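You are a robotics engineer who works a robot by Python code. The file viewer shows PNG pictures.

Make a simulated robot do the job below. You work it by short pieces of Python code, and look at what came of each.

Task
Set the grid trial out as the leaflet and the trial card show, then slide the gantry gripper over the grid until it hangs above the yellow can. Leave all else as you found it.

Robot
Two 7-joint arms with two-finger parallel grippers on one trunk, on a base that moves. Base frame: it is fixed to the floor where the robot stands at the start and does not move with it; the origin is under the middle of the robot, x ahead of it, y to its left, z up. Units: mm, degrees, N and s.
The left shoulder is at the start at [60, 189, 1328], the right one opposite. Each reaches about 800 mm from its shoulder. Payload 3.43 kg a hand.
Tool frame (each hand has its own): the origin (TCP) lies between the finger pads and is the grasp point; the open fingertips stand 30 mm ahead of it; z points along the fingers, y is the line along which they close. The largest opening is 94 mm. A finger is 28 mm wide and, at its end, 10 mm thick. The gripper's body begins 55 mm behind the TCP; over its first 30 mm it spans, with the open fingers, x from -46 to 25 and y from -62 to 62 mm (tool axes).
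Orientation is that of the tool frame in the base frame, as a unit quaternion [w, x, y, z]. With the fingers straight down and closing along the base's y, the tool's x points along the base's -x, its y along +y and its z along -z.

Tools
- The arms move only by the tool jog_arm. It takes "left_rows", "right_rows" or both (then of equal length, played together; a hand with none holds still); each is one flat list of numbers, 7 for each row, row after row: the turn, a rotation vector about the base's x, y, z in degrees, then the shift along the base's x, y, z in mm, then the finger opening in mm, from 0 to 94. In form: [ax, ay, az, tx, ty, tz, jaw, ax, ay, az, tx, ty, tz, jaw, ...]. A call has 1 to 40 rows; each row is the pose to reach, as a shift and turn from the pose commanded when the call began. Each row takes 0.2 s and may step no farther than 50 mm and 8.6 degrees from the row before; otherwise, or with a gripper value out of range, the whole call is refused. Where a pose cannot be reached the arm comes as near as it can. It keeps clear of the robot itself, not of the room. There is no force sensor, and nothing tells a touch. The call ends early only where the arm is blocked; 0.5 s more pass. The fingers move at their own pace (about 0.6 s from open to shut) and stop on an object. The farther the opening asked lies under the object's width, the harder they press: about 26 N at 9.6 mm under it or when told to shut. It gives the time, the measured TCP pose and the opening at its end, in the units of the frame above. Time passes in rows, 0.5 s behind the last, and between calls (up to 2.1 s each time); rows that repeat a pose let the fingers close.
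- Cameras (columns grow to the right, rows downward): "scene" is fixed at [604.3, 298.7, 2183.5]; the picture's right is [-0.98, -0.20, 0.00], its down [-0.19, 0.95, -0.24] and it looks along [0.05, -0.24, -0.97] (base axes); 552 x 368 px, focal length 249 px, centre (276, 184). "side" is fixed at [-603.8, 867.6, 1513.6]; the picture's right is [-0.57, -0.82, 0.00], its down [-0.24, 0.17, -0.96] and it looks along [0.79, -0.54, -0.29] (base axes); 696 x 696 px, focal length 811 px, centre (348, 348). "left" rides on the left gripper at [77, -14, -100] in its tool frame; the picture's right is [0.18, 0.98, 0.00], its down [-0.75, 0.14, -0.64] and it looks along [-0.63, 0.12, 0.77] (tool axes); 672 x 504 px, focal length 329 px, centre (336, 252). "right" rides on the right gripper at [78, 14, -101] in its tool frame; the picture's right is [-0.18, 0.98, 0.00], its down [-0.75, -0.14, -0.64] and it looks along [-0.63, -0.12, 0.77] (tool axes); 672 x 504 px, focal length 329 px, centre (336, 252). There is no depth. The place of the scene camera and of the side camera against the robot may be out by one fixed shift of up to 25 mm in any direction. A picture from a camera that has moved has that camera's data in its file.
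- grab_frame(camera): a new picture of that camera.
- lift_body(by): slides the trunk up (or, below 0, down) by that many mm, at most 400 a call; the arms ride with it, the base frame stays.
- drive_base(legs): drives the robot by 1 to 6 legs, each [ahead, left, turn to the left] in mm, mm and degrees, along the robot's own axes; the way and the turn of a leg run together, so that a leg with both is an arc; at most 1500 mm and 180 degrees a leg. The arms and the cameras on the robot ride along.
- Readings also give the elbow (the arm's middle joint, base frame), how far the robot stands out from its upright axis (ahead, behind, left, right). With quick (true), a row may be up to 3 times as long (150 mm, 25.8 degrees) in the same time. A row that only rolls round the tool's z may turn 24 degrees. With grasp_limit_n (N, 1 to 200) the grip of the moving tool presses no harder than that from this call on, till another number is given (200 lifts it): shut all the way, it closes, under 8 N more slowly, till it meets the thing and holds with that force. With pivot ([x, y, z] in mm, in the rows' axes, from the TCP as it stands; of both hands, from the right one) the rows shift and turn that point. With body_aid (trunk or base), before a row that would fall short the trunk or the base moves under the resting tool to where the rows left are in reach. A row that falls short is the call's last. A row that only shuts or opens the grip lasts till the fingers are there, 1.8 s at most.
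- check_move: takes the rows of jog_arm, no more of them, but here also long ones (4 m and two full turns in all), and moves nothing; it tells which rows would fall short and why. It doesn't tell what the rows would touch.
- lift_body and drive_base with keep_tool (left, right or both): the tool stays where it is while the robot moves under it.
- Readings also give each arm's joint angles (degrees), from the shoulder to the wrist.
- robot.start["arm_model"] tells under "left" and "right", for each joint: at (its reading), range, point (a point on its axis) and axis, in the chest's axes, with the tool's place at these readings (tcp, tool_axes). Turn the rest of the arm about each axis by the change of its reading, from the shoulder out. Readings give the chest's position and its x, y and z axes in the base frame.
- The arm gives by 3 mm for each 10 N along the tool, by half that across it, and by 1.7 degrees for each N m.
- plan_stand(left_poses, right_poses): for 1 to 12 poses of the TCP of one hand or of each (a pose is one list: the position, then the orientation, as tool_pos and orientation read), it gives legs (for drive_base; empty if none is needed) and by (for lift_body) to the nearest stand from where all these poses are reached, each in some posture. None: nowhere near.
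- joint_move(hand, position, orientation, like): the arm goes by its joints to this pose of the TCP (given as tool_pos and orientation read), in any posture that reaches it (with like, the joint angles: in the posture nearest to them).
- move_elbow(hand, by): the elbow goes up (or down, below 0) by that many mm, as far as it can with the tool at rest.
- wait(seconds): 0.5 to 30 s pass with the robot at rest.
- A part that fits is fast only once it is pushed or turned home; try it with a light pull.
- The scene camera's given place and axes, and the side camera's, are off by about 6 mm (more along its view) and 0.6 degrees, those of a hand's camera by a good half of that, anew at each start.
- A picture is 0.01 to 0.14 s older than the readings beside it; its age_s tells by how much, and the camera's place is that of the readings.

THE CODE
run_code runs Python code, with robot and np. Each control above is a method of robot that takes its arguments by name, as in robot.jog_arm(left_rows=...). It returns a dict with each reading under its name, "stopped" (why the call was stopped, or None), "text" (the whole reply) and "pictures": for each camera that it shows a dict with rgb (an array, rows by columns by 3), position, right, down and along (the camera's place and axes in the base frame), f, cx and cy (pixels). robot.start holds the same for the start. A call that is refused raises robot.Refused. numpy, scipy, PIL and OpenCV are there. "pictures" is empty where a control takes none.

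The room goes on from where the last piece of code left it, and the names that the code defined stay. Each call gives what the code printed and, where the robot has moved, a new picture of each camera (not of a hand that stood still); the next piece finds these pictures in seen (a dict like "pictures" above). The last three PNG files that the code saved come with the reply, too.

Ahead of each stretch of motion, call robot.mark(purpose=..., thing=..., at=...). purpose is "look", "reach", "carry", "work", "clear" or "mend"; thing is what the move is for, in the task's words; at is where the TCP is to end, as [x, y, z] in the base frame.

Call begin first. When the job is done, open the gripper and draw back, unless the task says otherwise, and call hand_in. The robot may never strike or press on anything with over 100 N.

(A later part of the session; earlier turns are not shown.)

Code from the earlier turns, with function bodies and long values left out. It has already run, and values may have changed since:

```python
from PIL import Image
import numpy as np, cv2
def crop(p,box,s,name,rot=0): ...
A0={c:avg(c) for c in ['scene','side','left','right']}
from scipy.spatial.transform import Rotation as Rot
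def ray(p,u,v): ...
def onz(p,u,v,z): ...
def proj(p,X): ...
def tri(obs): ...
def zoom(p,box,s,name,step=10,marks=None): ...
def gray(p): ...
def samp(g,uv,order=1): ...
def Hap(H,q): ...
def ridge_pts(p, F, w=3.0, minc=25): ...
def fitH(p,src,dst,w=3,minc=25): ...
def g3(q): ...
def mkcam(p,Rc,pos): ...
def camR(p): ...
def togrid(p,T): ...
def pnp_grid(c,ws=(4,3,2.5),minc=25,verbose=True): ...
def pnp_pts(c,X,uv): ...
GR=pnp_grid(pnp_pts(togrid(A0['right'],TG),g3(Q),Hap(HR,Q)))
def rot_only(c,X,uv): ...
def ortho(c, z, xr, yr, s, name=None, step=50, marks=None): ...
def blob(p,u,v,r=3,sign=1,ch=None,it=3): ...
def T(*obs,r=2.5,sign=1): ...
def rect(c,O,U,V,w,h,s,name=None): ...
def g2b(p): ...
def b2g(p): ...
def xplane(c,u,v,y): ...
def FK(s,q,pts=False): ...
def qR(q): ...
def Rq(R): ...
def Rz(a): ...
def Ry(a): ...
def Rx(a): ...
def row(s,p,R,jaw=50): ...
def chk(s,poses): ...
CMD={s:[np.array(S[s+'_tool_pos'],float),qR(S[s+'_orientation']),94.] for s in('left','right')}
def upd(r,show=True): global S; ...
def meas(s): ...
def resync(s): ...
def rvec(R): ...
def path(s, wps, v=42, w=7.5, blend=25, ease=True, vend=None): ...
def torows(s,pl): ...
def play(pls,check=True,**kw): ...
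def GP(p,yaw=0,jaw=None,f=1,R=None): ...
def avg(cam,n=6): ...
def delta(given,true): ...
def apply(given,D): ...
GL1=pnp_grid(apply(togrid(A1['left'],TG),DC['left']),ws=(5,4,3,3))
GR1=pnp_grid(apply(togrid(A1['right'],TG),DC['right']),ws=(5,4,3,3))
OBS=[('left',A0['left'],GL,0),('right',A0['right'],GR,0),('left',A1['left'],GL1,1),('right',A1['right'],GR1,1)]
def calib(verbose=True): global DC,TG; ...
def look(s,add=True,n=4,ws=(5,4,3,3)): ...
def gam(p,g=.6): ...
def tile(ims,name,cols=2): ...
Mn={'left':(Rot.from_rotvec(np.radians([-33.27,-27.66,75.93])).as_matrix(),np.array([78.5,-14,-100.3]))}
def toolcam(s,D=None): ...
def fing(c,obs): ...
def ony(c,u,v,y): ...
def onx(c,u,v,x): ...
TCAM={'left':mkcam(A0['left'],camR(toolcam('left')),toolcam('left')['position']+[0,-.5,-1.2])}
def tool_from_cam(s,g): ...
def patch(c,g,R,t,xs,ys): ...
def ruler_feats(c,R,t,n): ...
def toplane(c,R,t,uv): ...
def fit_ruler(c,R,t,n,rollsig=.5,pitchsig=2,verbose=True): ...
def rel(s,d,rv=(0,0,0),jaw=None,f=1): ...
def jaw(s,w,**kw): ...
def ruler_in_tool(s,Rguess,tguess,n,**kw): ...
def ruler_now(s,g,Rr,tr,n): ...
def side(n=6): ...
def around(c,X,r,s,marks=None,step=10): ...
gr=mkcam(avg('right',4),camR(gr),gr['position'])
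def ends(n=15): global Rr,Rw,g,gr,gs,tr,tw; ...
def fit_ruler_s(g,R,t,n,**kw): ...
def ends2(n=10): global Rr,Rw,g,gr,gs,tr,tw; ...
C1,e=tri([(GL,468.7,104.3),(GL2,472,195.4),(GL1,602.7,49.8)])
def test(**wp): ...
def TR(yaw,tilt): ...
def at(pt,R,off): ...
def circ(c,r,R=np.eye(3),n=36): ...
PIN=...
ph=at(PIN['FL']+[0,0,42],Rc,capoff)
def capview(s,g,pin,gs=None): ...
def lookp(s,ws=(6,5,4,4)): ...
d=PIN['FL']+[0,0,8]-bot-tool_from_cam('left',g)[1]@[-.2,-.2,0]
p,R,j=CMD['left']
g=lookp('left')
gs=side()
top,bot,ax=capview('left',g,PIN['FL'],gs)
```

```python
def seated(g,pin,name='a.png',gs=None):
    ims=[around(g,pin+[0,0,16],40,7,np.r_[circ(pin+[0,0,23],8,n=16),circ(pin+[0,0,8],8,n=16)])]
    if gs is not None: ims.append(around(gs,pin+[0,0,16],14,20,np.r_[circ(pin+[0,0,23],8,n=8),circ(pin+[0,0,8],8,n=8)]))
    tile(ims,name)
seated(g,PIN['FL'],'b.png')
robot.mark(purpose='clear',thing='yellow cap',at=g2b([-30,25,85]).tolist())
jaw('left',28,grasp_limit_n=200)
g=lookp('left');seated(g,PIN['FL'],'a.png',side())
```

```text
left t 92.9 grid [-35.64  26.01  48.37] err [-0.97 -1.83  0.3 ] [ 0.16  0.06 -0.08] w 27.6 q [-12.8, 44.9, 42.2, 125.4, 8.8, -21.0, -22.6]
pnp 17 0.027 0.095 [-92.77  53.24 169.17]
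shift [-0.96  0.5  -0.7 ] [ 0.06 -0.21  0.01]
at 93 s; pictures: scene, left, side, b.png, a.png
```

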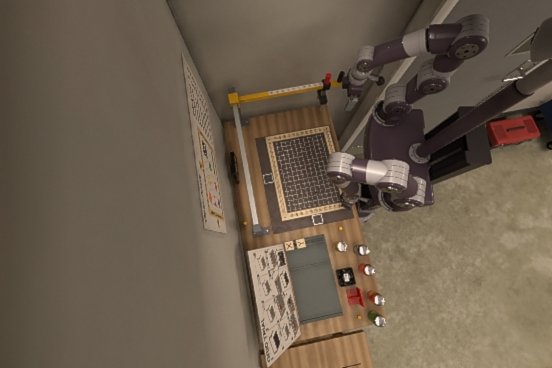

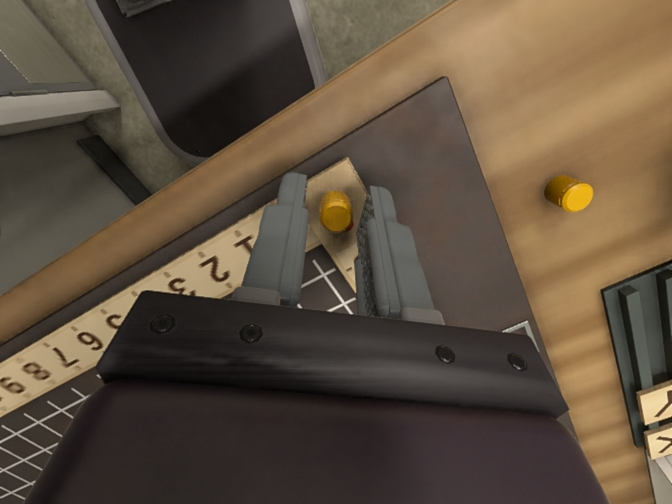

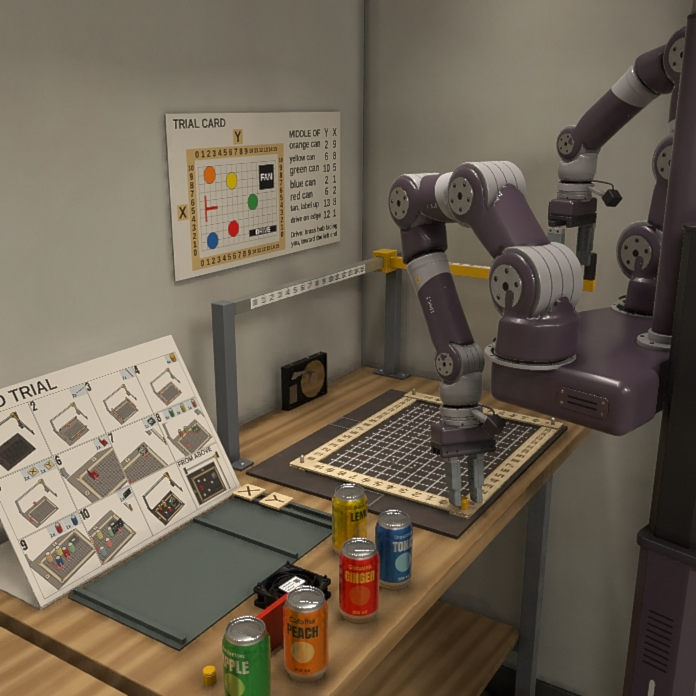

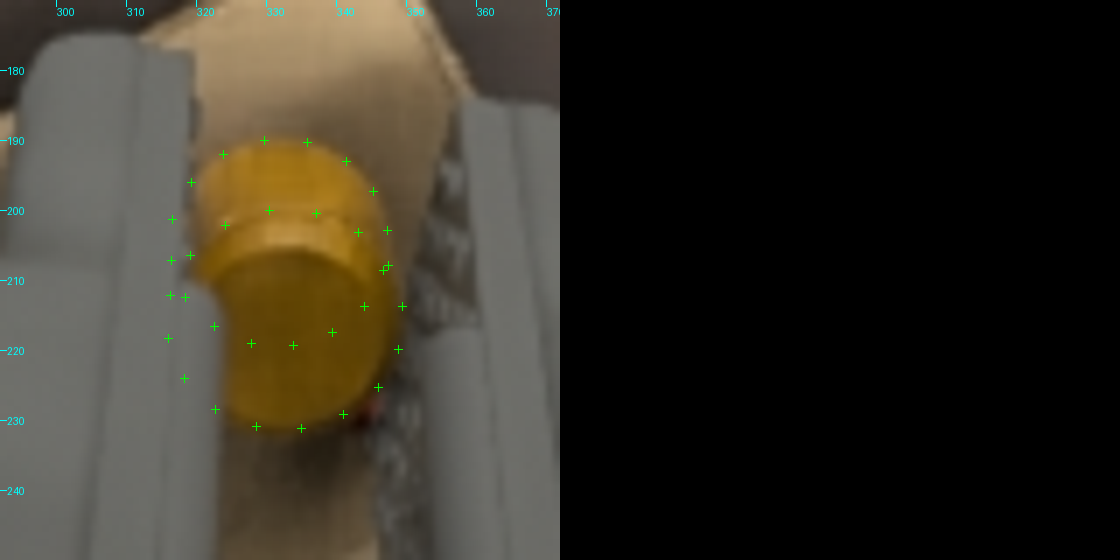

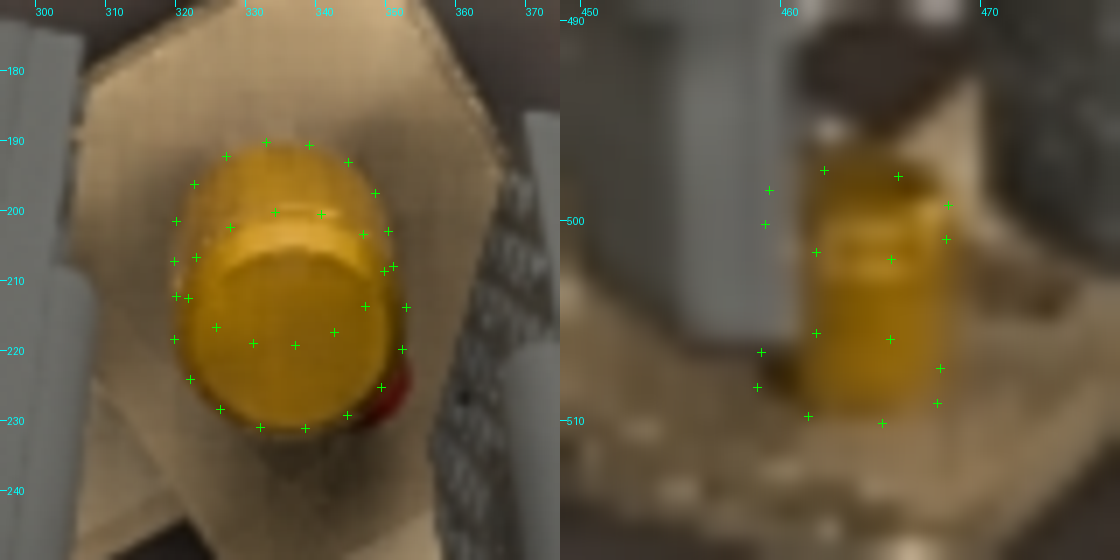

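```python
C3=np.array([44.1,561.1,8.6]);C1[2]=8.6
robot.mark(purpose='reach',thing='yellow caps (left hand by the green can, right hand by the board)',at=g2b(C3+[0,0,22]).tolist())
pl=path('left',[rel('left',[3,-2,30],f=.6),GP([40,130,160],jaw=28,R=TR(-25,5)),GP([62,420,165],5,28),GP([46,555,135],12,28),GP(C3+[0,0,65],12,28,.7)],blend=30)
pr=path('right',[GP([40,-300,310],-15,60),GP([85,-150,150],-24,28)],blend=30)
pr=[tuple(CMD['right'])]*(len(pl)-len(pr))+pr
GRopen=gr
play({'left':pl,'right':pr})
gr=look('right');calib()
g=look('left',add=False);print(tool_from_cam('left',g)[0])
around(g,C3,40,8,np.r_[circ(C3-[0,0,1],8,n=16),circ(C3-[0,0,16],8,n=16)]).save('b.png')
tile([zoom(gam(GR1),(180,180,260,270),7,None),zoom(gam(GR1),(410,145,490,235),7,None),zoom(gam(gr),(250,170,330,260),7,None),zoom(gam(gr),(340,160,420,250),7,None)],'a.png')
```

```text
NOT RUN: left hand would fall short: row 3, 4, 5, 6, 7, 8, 9, 10, 11, 12, 13, 14, 15, 16, 17, 18, 19, 20 (row 3: the arm would meet the robot's body; short by 22.0 mm and 2.0 degrees; another posture of the arm reaches the last pose; with body_aid the robot looks for a place from which the rows are in reach)
pnp 284 0.014 0.041 [-126.28 -350.43  476.99]
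shift [ 0.26 -0.87  0.26] [ 0.05  0.02 -0.  ]
TG [ 22.83 338.23  12.85 856.47] L [-0.24 -0.02  0.23  0.89 -2.33 -7.93] R [ 0.44  0.36 -0.37  0.89 -1.73  0.01]
left 1 [-0.14  0.17  0.59 -0.04  0.01 -0.15]
left 1 [ 0.25 -0.88  0.26  0.03 -0.    0.03]
left 1 [-0.6  -0.37  0.3  -0.   -0.04  0.04]
left 1 [-0.09  1.   -0.13  0.01  0.08  0.01]
left 1 [-0.57  0.06 -0.44 -0.11 -0.02 -0.01]
left 1 [ 0.71  0.44 -0.18 -0.03  0.03 -0.05]
left 1 [-0.06 -0.64 -1.03 -0.03  0.04  0.03]
right 1 [ 0.18 -0.66  0.16  0.03  0.01 -0.  ]
[-36.32  25.28  48.71]
at 93 s; pictures: scene, side, b.png, a.png
```

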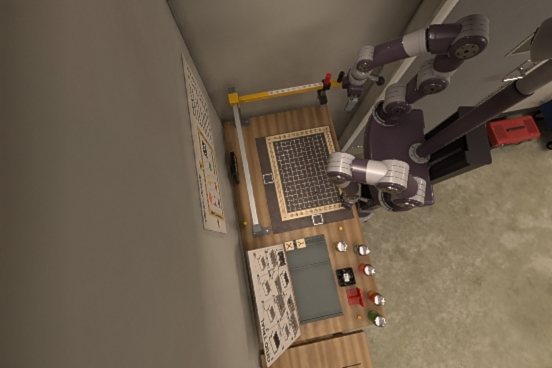

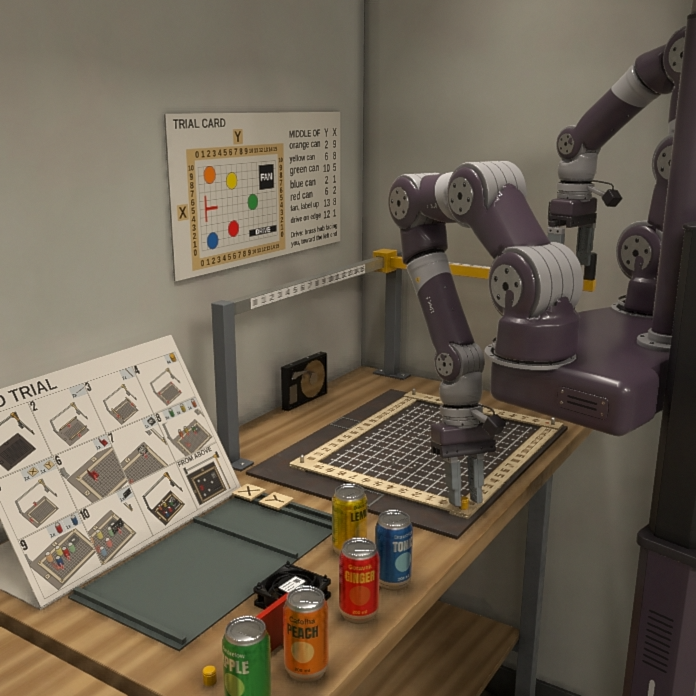

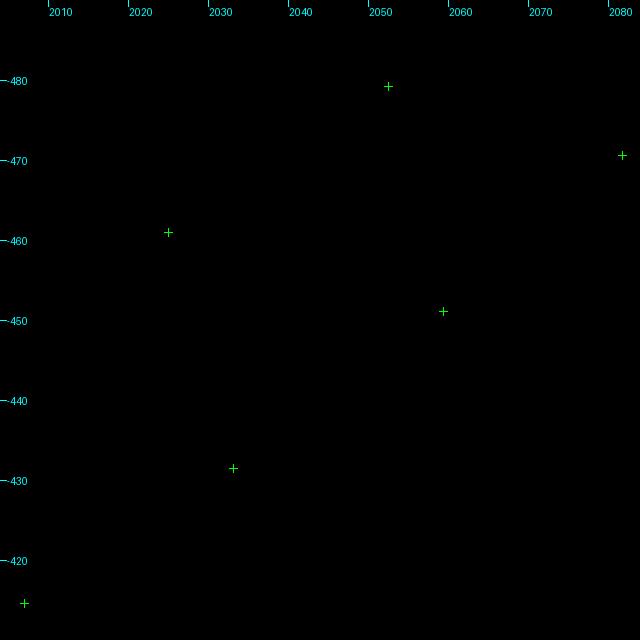

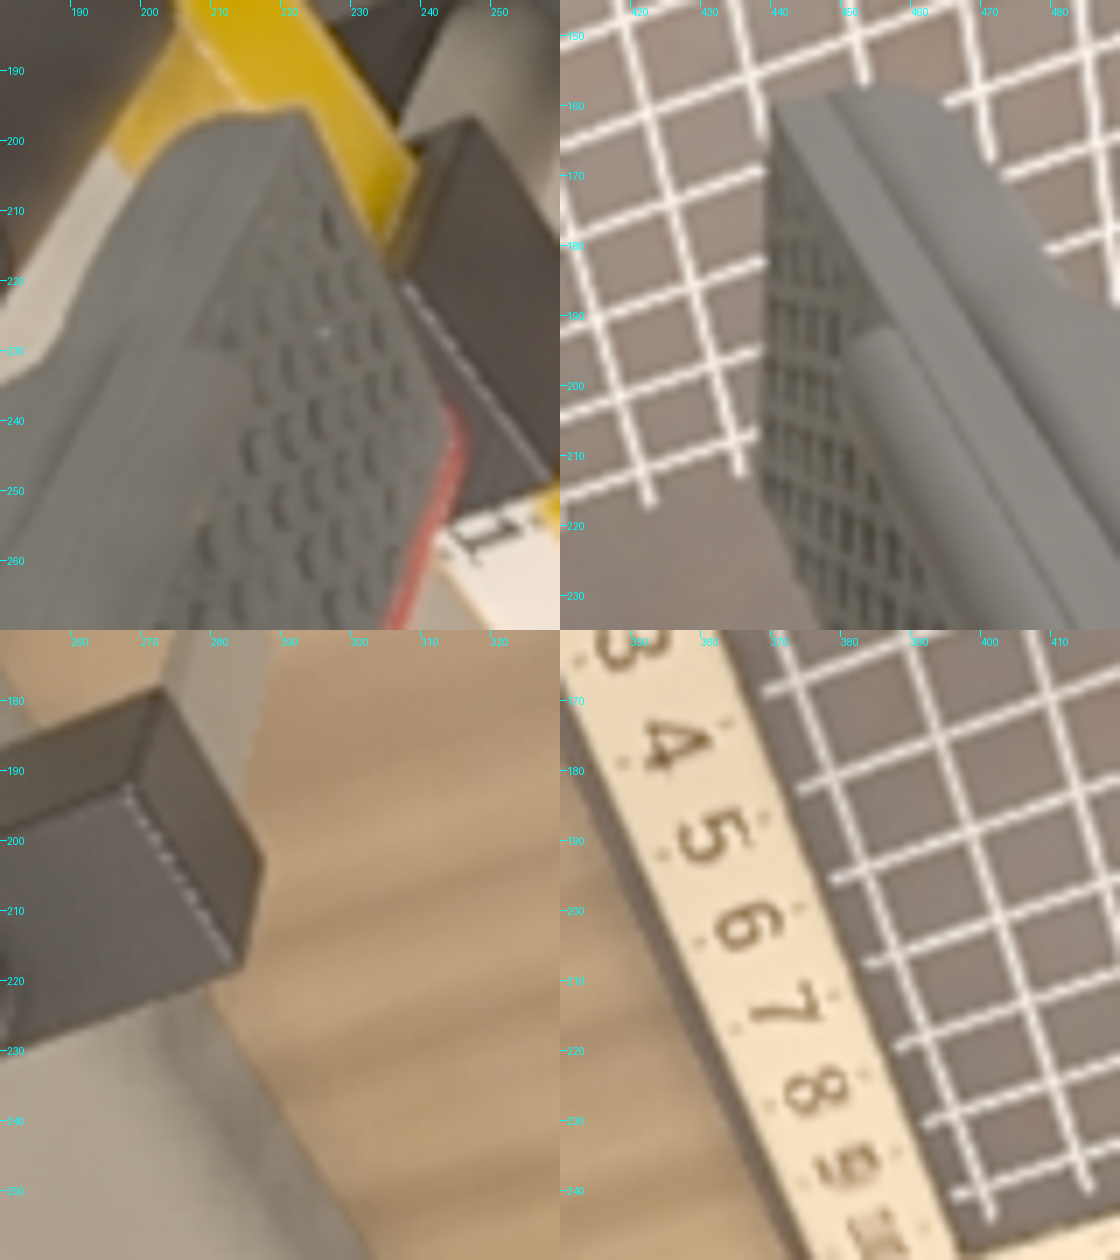

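```python
_play=play
def play(pls,**kw):
    r=_play(pls,**kw)
    if r is None: raise RuntimeError('not run')
    if r['stopped']: raise RuntimeError('stopped')
    return r
pl=path('left',[rel('left',[5,-3,22],f=.5),GP([50,30,110],jaw=28,R=TR(-30,8)),GP([100,190,165],-10,28),GP([75,420,165],5,28),GP([46,555,135],12,28),GP(C3+[0,0,65],12,28,.7)],blend=30)
pr=path('right',[GP([40,-300,310],-15,60),GP([85,-150,150],-24,28)],blend=30)
pr=[tuple(CMD['right'])]*(len(pl)-len(pr))+pr
play({'left':pl,'right':pr})
gr=look('right');calib()
g=look('left',add=False);print(tool_from_cam('left',g)[0])
around(g,C3,40,8,np.r_[circ(C3-[0,0,1],8,n=16),circ(C3-[0,0,16],8,n=16)]).save('b.png')
tile([zoom(gam(gr),(250,170,330,260),7,None),zoom(gam(gr),(340,160,420,250),7,None)],'a.png')
```

```text
NOT RUN: left hand would fall short: row 3, 4, 5, 6, 7, 8, 9, 10, 11, 12, 13, 14, 15, 16, 17, 18, 19, 20, 21 (row 3: the arm would meet the robot's body; short by 13.0 mm and 1.0 degrees; another posture of the arm reaches the last pose; with body_aid the robot looks for a place from which the rows are in reach)
Traceback (most recent call last):
  File "code53", line 11, in <module>
    play({'left':pl,'right':pr})
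    ~~~~^^^^^^^^^^^^^^^^^^^^^^^^
  File "code53", line 5, in play
    if r is None: raise RuntimeError('not run')
                  ^^^^^^^^^^^^^^^^^^^^^^^^^^^^^
RuntimeError: not run
at 93 s; pictures: scene, side
```

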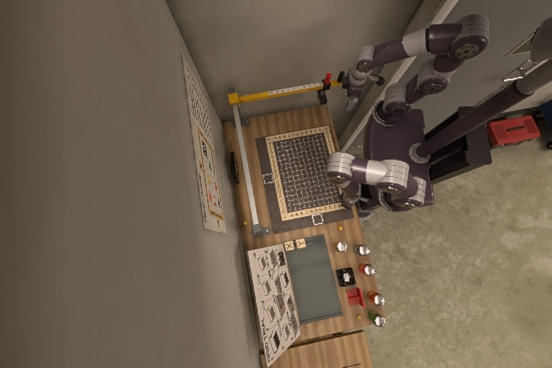

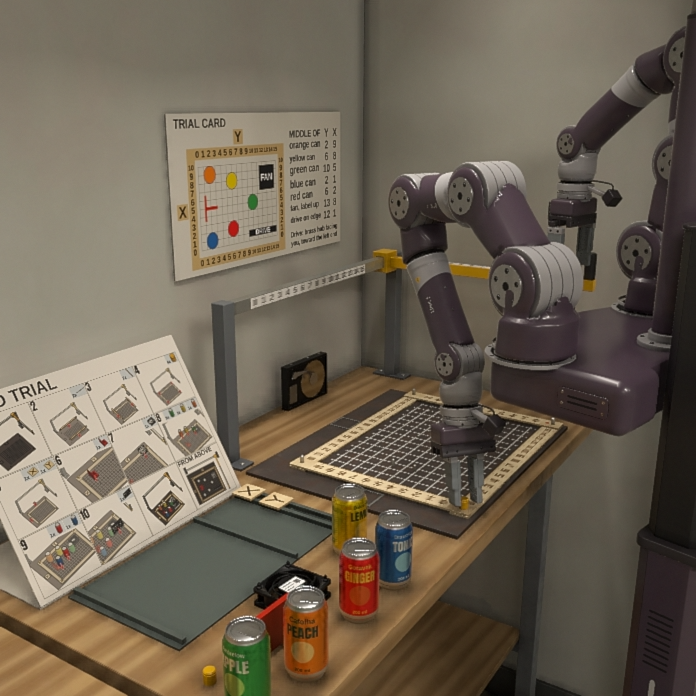

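```python
pl=path('left',[rel('left',[22,-18,14],f=.6),GP([45,5,80],jaw=28,R=TR(-35,10)),GP([105,180,165],-10,28),GP([75,420,165],5,28),GP([46,555,135],12,28),GP(C3+[0,0,65],12,28,.7)],blend=30)
print([b2g(p).round(0).tolist() for p,R,j in pl[:7]])
pr=path('right',[GP([40,-300,310],-15,60),GP([85,-150,150],-24,28)],blend=30)
pr=[tuple(CMD['right'])]*(len(pl)-len(pr))+pr
play({'left':pl,'right':pr})
gr=look('right');calib()
g=look('left',add=False);print(tool_from_cam('left',g)[0])
around(g,C3,40,8,np.r_[circ(C3-[0,0,1],8,n=16),circ(C3-[0,0,16],8,n=16)]).save('b.png')
tile([zoom(gam(gr),(250,170,330,260),7,None),zoom(gam(gr),(340,160,420,250),7,None)],'a.png')
```

```text
[[-29.0, 24.0, 51.0], [-14.0, 15.0, 59.0], [14.0, 10.0, 71.0], [43.0, 20.0, 85.0], [60.0, 50.0, 102.0], [73.0, 85.0, 119.0], [85.0, 121.0, 136.0]]
NOT RUN: left hand would fall short: row 9, 10, 11, 12, 13, 14, 15, 16, 17, 18, 19, 20, 21 (row 9: joint 4 at its end (1 is at the shoulder); short by 29.0 mm and 3.0 degrees; another posture of the arm reaches the last pose; with body_aid the robot looks for a place from which the rows are in reach)
Traceback (most recent call last):
  File "code54", line 6, in <module>
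    play({'left':pl,'right':pr})
    ~~~~^^^^^^^^^^^^^^^^^^^^^^^^
  File "code53", line 5, in play
    if r is None: raise RuntimeError('not run')
                  ^^^^^^^^^^^^^^^^^^^^^^^^^^^^^
RuntimeError: not run
at 93 s; pictures: scene, side
```

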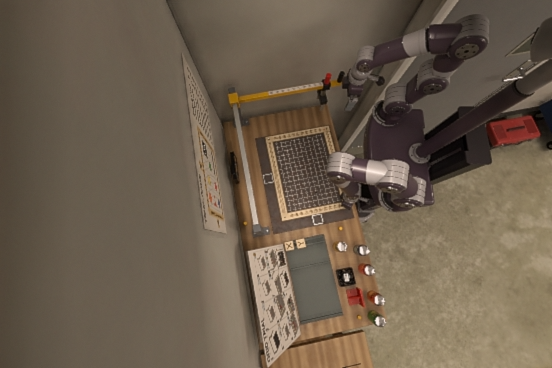

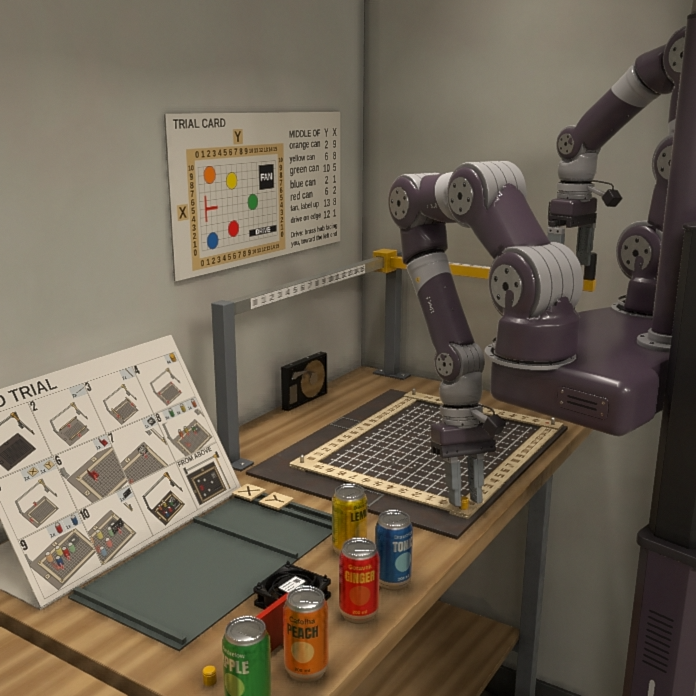

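```python
pl=path('left',[rel('left',[22,-18,14],f=.6),GP([55,10,75],jaw=28,R=TR(-35,10)),GP([170,150,110],-15,28),GP([150,350,140],0,28),GP([52,545,140],12,28),GP(C3+[0,0,65],12,28,.7)],blend=30)
pr=path('right',[GP([40,-300,310],-15,60),GP([85,-150,150],-24,28)],blend=30)
pr=[tuple(CMD['right'])]*(len(pl)-len(pr))+pr
play({'left':pl,'right':pr})
gr=look('right');calib()
g=look('left',add=False);print(tool_from_cam('left',g)[0])
around(g,C3,40,8,np.r_[circ(C3-[0,0,1],8,n=16),circ(C3-[0,0,16],8,n=16)]).save('b.png')
tile([zoom(gam(gr),(250,170,330,260),7,None),zoom(gam(gr),(340,160,420,250),7,None)],'a.png')
```

```text
NOT RUN: left hand would fall short: row 8, 9, 10, 11, 12, 13, 14, 15, 16, 17, 18, 19, 20, 21, 22 (row 8: the arm can't take that pose from this posture; short by 18.0 mm and 2.0 degrees; another posture of the arm reaches the last pose; with body_aid the robot looks for a place from which the rows are in reach)
Traceback (most recent call last):
  File "code55", line 5, in <module>
    play({'left':pl,'right':pr})
    ~~~~^^^^^^^^^^^^^^^^^^^^^^^^
  File "code53", line 5, in play
    if r is None: raise RuntimeError('not run')
                  ^^^^^^^^^^^^^^^^^^^^^^^^^^^^^
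RuntimeError: not run
at 93 s; pictures: scene, side
```

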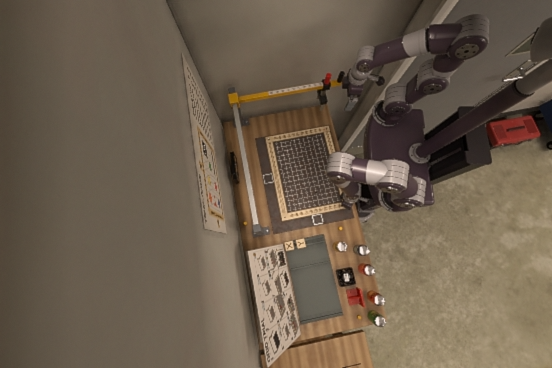

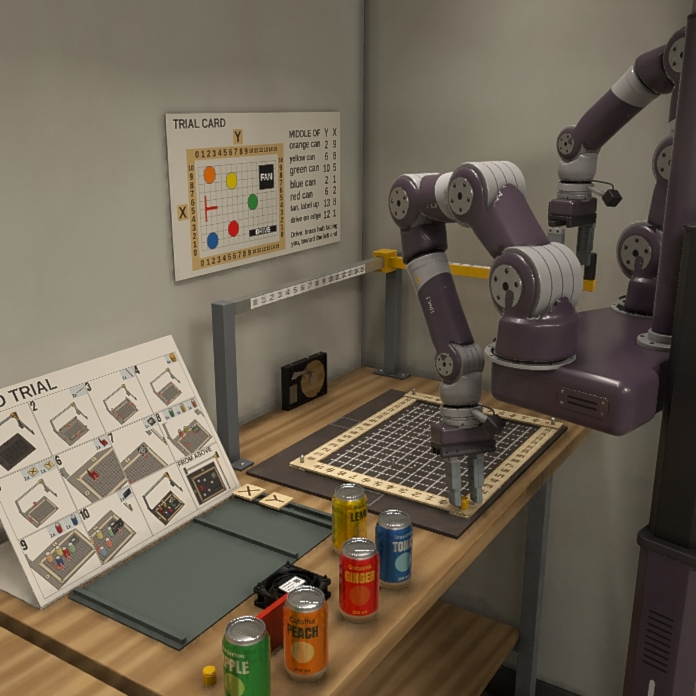

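```python
pl=path('left',[rel('left',[22,-18,14],f=.6),GP([50,10,72],-28,28),GP([100,80,100],-20,28),GP([150,200,130],-10,28),GP([135,370,145],0,28),GP([52,545,140],12,28),GP(C3+[0,0,65],12,28,.7)],blend=30)
pr=path('right',[GP([40,-300,310],-15,60),GP([85,-150,150],-24,28)],blend=30)
pr=[tuple(CMD['right'])]*(len(pl)-len(pr))+pr
play({'left':pl,'right':pr})
gr=look('right');calib()
g=look('left',add=False);print(tool_from_cam('left',g)[0])
around(g,C3,40,8,np.r_[circ(C3-[0,0,1],8,n=16),circ(C3-[0,0,16],8,n=16)]).save('b.png')
tile([zoom(gam(gr),(250,170,330,260),7,None),zoom(gam(gr),(340,160,420,250),7,None)],'a.png')
```

```text
left t 98.6 grid [ 42.34 561.2   75.71] err [-1.66 -0.6   2.11] [ 0.18  0.18 -0.17] w 27.6 q [81.8, 72.2, 7.5, 56.4, -0.2, 43.6, -57.3]
right t 98.6 grid [  84.02 -148.04  148.13] err [-1.67  1.43 -1.87] [-0.23  0.35  0.02] w 27.8 q [-38.6, 33.5, 22.0, 108.3, 0.5, 16.3, 49.6]
pnp 232 0.013 0.034 [  19.1  -102.37  249.01]
shift [ 0.15 -1.09 -0.2 ] [0.05 0.1  0.03]
TG [ 22.85 338.2   12.81 856.52] L [-0.24 -0.01  0.21  0.88 -2.3  -7.97] R [ 0.46  0.38 -0.39  0.69 -1.58  0.15]
left 1 [ 0.32 -0.87  0.26  0.03 -0.    0.03]
left 1 [-0.52 -0.37  0.3  -0.   -0.04  0.04]
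left 1 [-0.01  1.   -0.13  0.01  0.08  0.01]
left 1 [-0.62  0.07 -0.44 -0.11 -0.02 -0.  ]
left 1 [ 0.67  0.45 -0.18 -0.03  0.03 -0.05]
left 1 [-0.11 -0.63 -1.02 -0.03  0.04  0.03]
right 1 [ 0.12 -0.46  0.21  0.03 -0.01 -0.01]
right 1 [ 0.08 -0.83 -0.14  0.04  0.08  0.02]
[ 42.64 561.82  75.26]
at 99 s; pictures: scene, right, left, side, b.png, a.png
```

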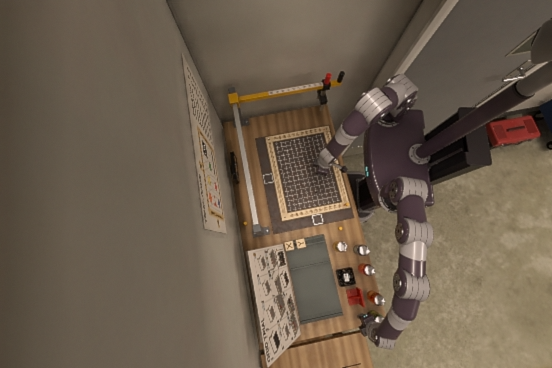

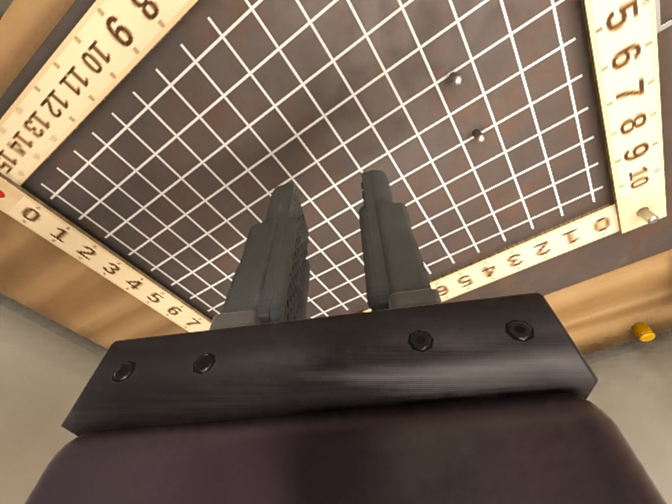

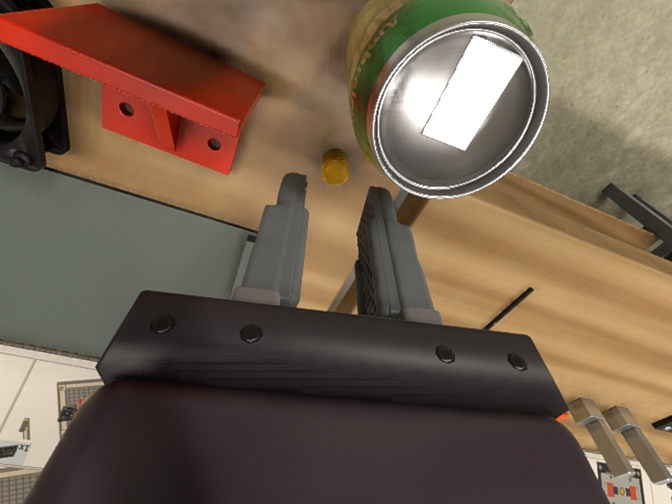

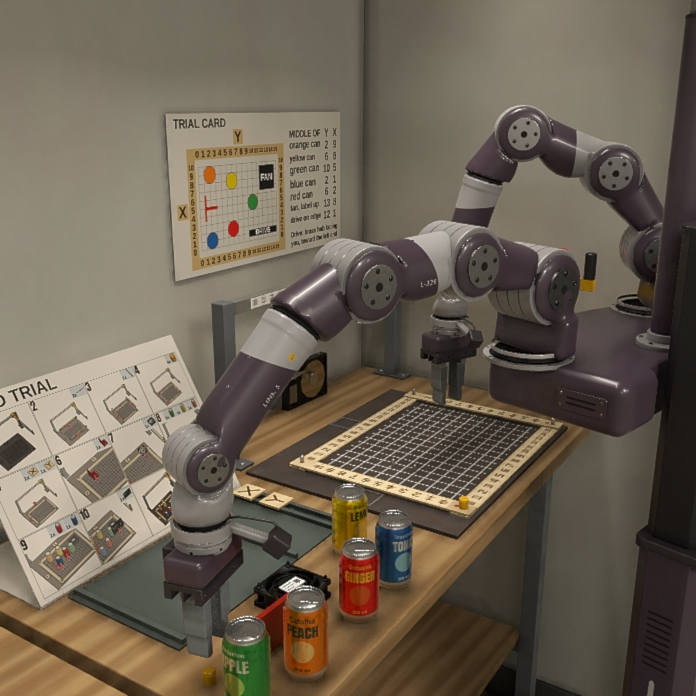

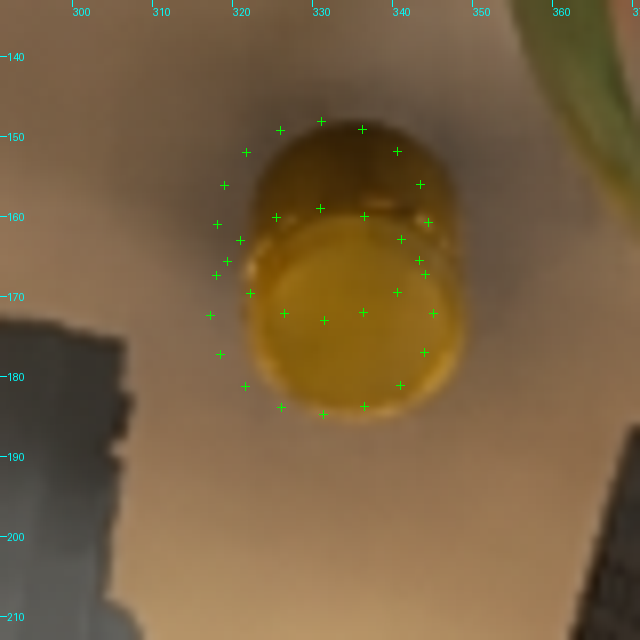

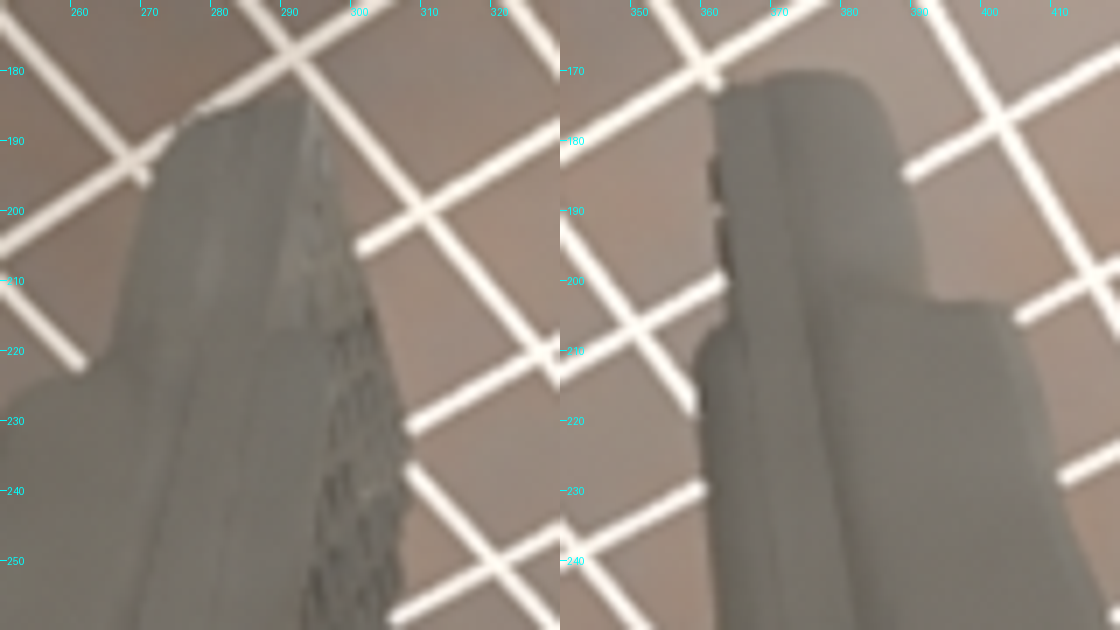

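```python
Mn['right']=(Rot.from_rotvec(np.radians([-28.9,-34.79,96.06])).as_matrix(),np.array([78.2,13.5,-100.6]))
c=toolcam('right');x,e=fing(c,[(-1,93.6,(223.6,195.2)),(1,93.6,(439.8,159.7)),(-1,27.8,(294.8,183.5)),(1,27.8,(361.6,172.4))]);print(x,e)
TCAM['right']=mkcam(A0['right'],camR(c),c['position']+[13.62-x[0],-x[1],30.2-x[2]]);print(TCAM['right']['position'],TCAM['left']['position'])
print(tool_from_cam('right',gr)[0],rvec(tool_from_cam('right',gr)[1]@TR(-24,0).T))
BRV=[g]
C3n=onz(g,*(proj(g,C3-[0,0,1])+[4.3,.7]),7.6)+[0,0,1];p,R=tool_from_cam('left',g);print(C3n)
d=C3n+[0,0,22]-p
pl=path('left',[rel('left',d*[1,1,.4],f=.4),rel('left',d,f=.4)])
pr=path('right',[GP([62,20,115],-24,28),GP(C1+[0,0,60],-24,28,.7)],blend=30)
play({'left':pl,'right':pr})
g=look('left',add=False);pL,RL0=tool_from_cam('left',g);print(pL,RL0.T@(C3n-pL))
gr=look('right',add=False);print(tool_from_cam('right',gr)[0])
tile([around(g,C3n,40,7,np.r_[circ(C3n-[0,0,1],8,n=16),circ(C3n-[0,0,16],8,n=16)]),around(gr,C1,40,7,np.r_[circ(C1-[0,0,1],8,n=16),circ(C1-[0,0,16],8,n=16)])],'a.png')
```

```text
[15.2  -0.46 31.    0.84] [ 0.04 -0.15  0.06  0.06 -0.07 -0.06 -0.03  0.14]
[  77.59   14.85 -100.27] [  84.44  -14.56 -105.69]
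[  83.6  -147.84  148.68] [-0.16  0.17 -0.05]
[ 43.58 563.55   8.6 ]
left t 101.2 grid [ 45.35 563.27  28.86] err [-0.06  0.45 -0.03] [ 0.07  0.14 -0.17] w 27.6 q [81.6, 81.3, 6.0, 48.7, -0.2, 43.7, -57.1]
right t 101.2 grid [ 24.53 143.21  66.57] err [-0.07  1.29 -2.03] [-0.34  0.35  0.01] w 27.8 q [-73.0, 70.5, 8.2, 62.1, 0.3, 39.3, 84.3]
[ 44.31 564.74  27.33] [ 0.93 -1.07 18.73]
[ 23.93 143.42  65.77]
at 101 s; pictures: scene, right, left, side, a.png
```

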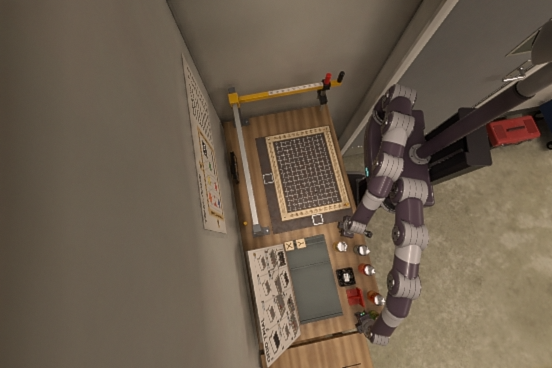

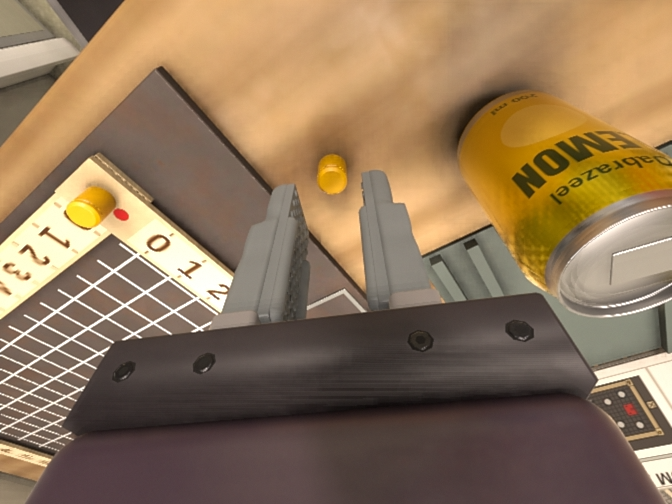

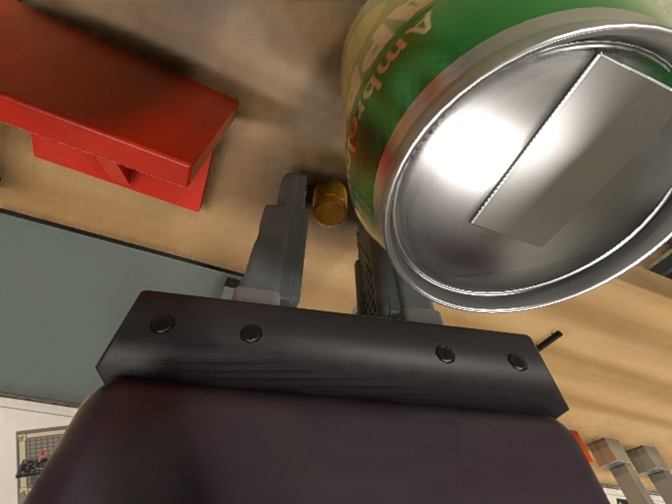

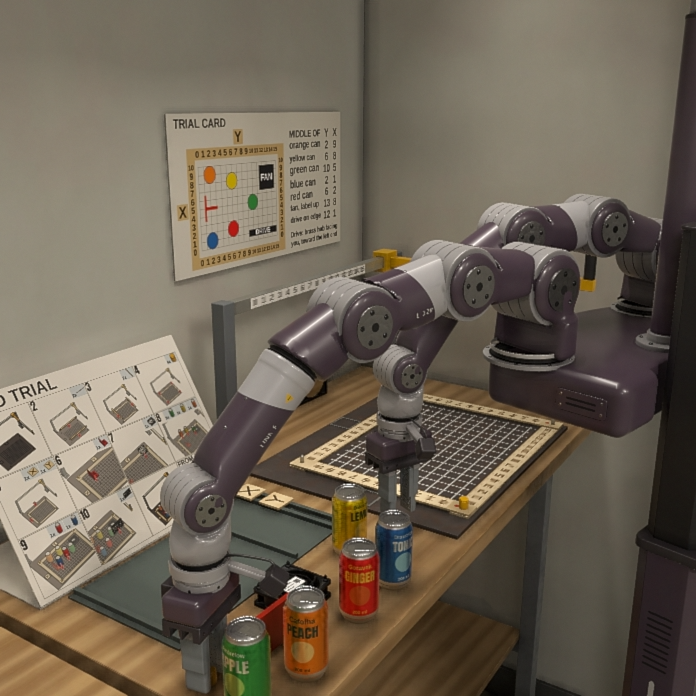

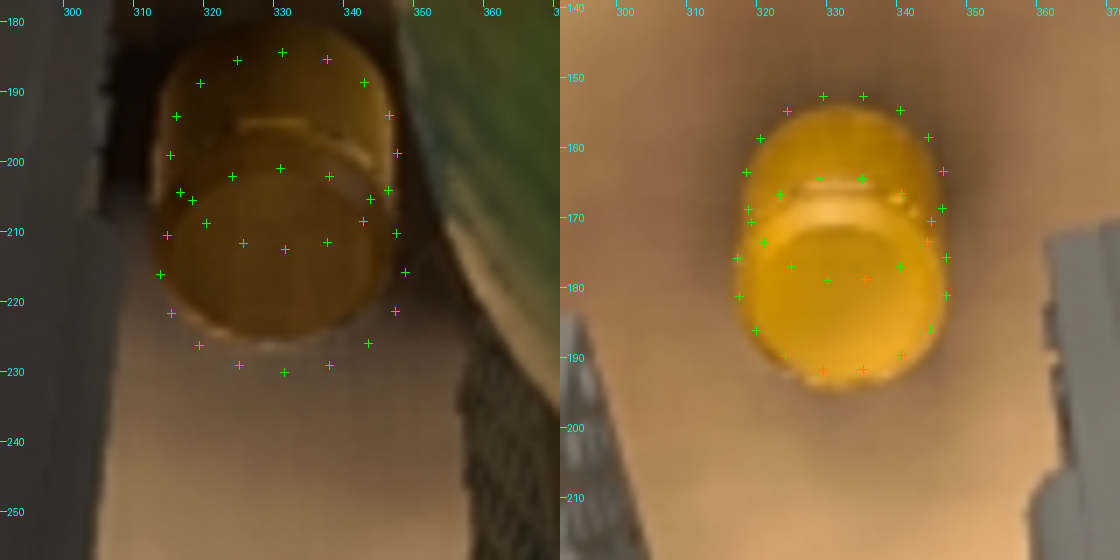

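```python
gr=pnp_grid(gr,ws=(6,5,4,4));p,R=tool_from_cam('right',gr);print(p)
tile([around(gr,C1,40,7,np.r_[circ(C1-[0,0,1],8,n=16),circ(C1-[0,0,16],8,n=16)])],'b.png')
d=C1+[0,0,21.5]-p
play({'right':path('right',[rel('right',d*[1,1,.4],f=.4),rel('right',d,f=.4)])})
gr=lookp('right');pR,RR0=tool_from_cam('right',gr);print(pR,RR0.T@(C1-pR))
play({s:[(CMD[s][0],CMD[s][1],0)] for s in CMD},check=False)
gr=lookp('right');pR,RR0=tool_from_cam('right',gr);print(pR,RR0.T@(C1-pR))
g=look('left',add=False);pL,RL0=tool_from_cam('left',g)
CO={'left':np.array([2.2,0,20.3]),'right':RR0.T@(C1-pR)*[1,0,1]};CA={'left':RL0.T@[0,0,1.],'right':RR0.T@[0,0,1.]}
def inhand(s,a):
    c=mkcam(a,camR(TCAM[s]),TCAM[s]['position']);t=CO[s];ax=CA[s];Rr_=Rot.align_vectors([ax],[[0,0,1]])[0].as_matrix()
    return around(gam(c,.7),t-8*ax,35,9,np.r_[circ(t-1.5*ax,8,Rr_,24),circ(t-16*ax,8,Rr_,24),circ(t,6.5,Rr_,24)])
tile([inhand('left',g),inhand('right',gr)],'a.png')
```

```text
pnp 77 0.013 0.046 [-41.4  189.6  166.63]
[ 23.09 143.83  66.42]
right t 102.5 grid [ 24.49 141.59  31.07] err [-1.1  1.1 -1.2] [-0.23  0.35  0.01] w 27.8 q [-72.9, 76.0, 8.3, 58.1, 0.4, 37.7, 84.0]
pnp 52 0.018 0.036 [-41.12 187.43 131.54]
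shift [-0.32  0.31  0.29] [-0.05  0.02  0.07]
[ 23.36 141.87  31.23] [-0.65  0.51 22.63]
left t 103.1 grid [ 44.96 563.11  28.96] err [-0.36  0.15  0.07] [-0.04  0.11  0.34] w 15.2 q [81.6, 81.3, 6.0, 48.7, -0.2, 43.8, -56.7]
right t 103.1 grid [ 25.38 142.41  31.87] err [-0.6  2.2 -0.4] [-0.34  0.35  0.01] w 14.6 q [-72.9, 76.0, 8.2, 58.0, 0.4, 37.8, 84.1]
pnp 52 0.017 0.038 [-41.68 188.09 131.83]
shift [-0.33 -0.56  0.39] [ 0.05  0.04 -0.06]
[ 22.74 142.46  31.51] [-1.46  0.24 22.91]
at 103 s; pictures: scene, right, left, side, b.png, a.png
```

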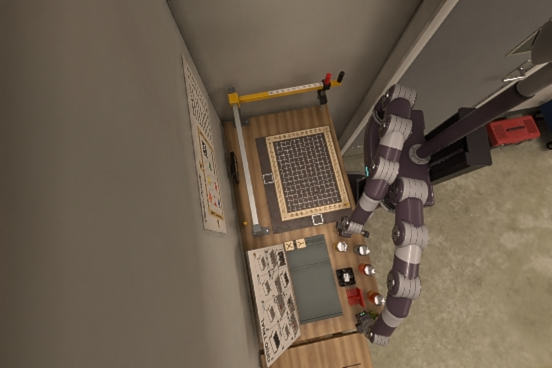

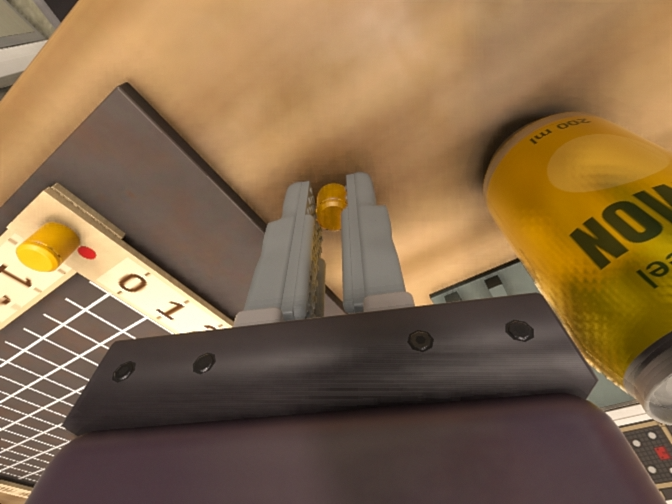

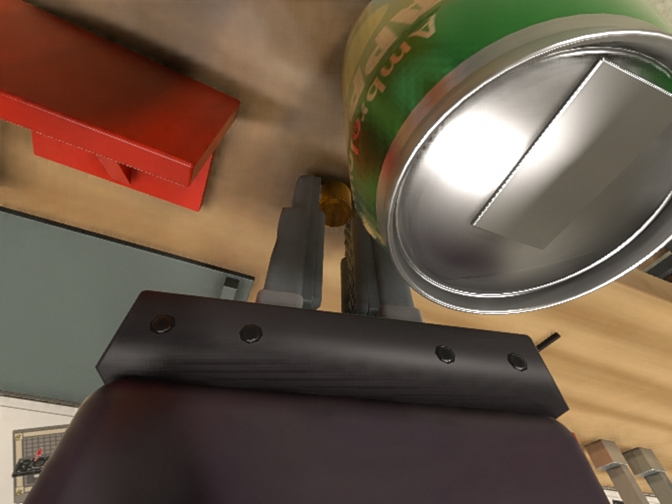

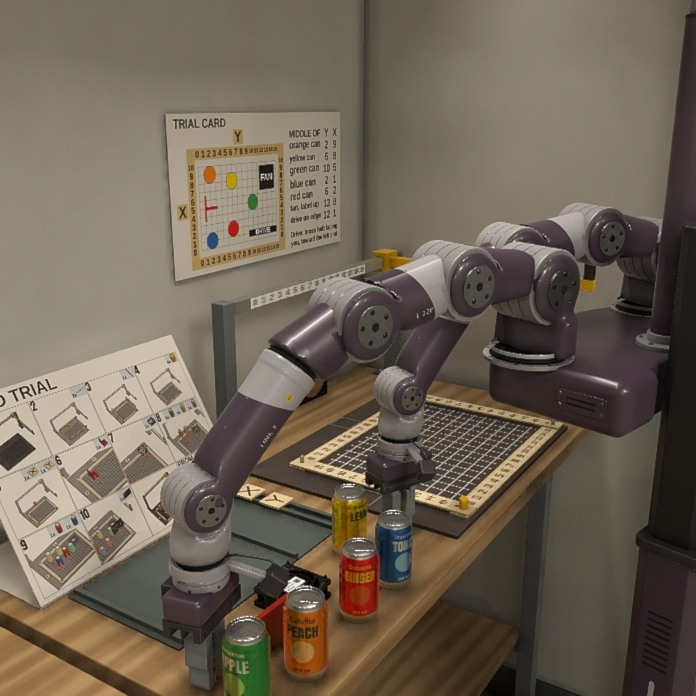

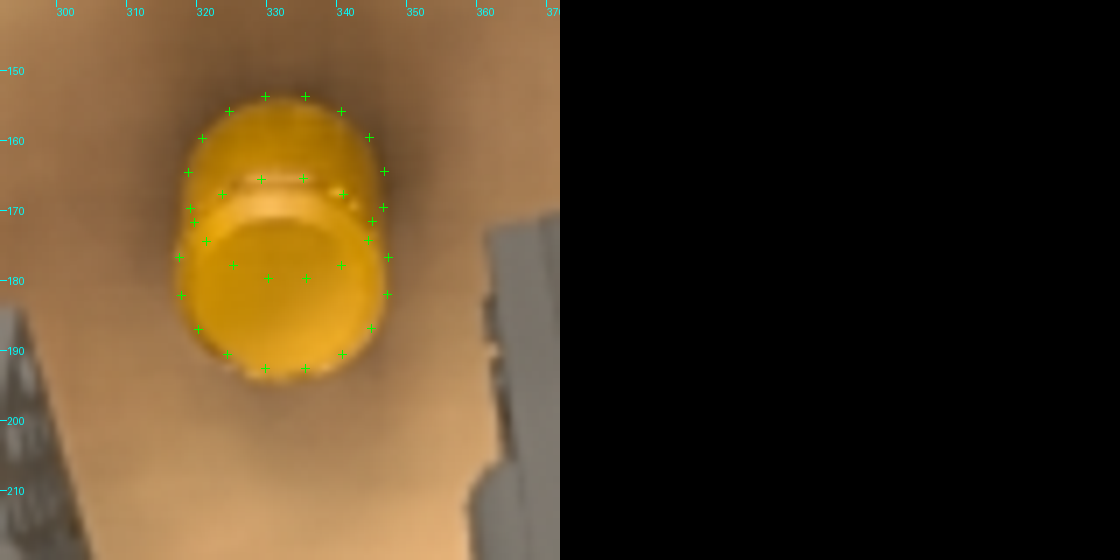

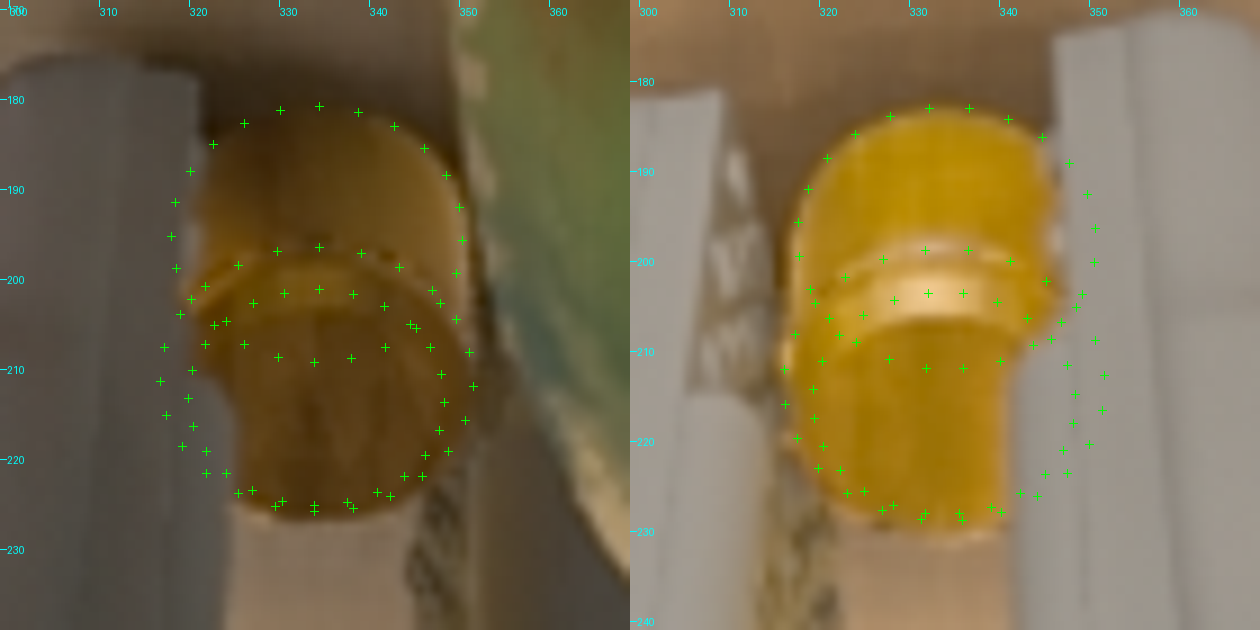

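```python
GR2=[o[2] for o in OBS if o[0]=='right'][2]
tile([zoom(gam(GL1),(0,40,130,150),5,None),zoom(gam(GR1),(140,125,320,260),4,None),zoom(gam(GR2),(120,145,300,280),4,None),zoom(gam(GR),(230,250,330,330),6,None)],'a.png')
```

```text
at 103 s; pictures: a.png
```

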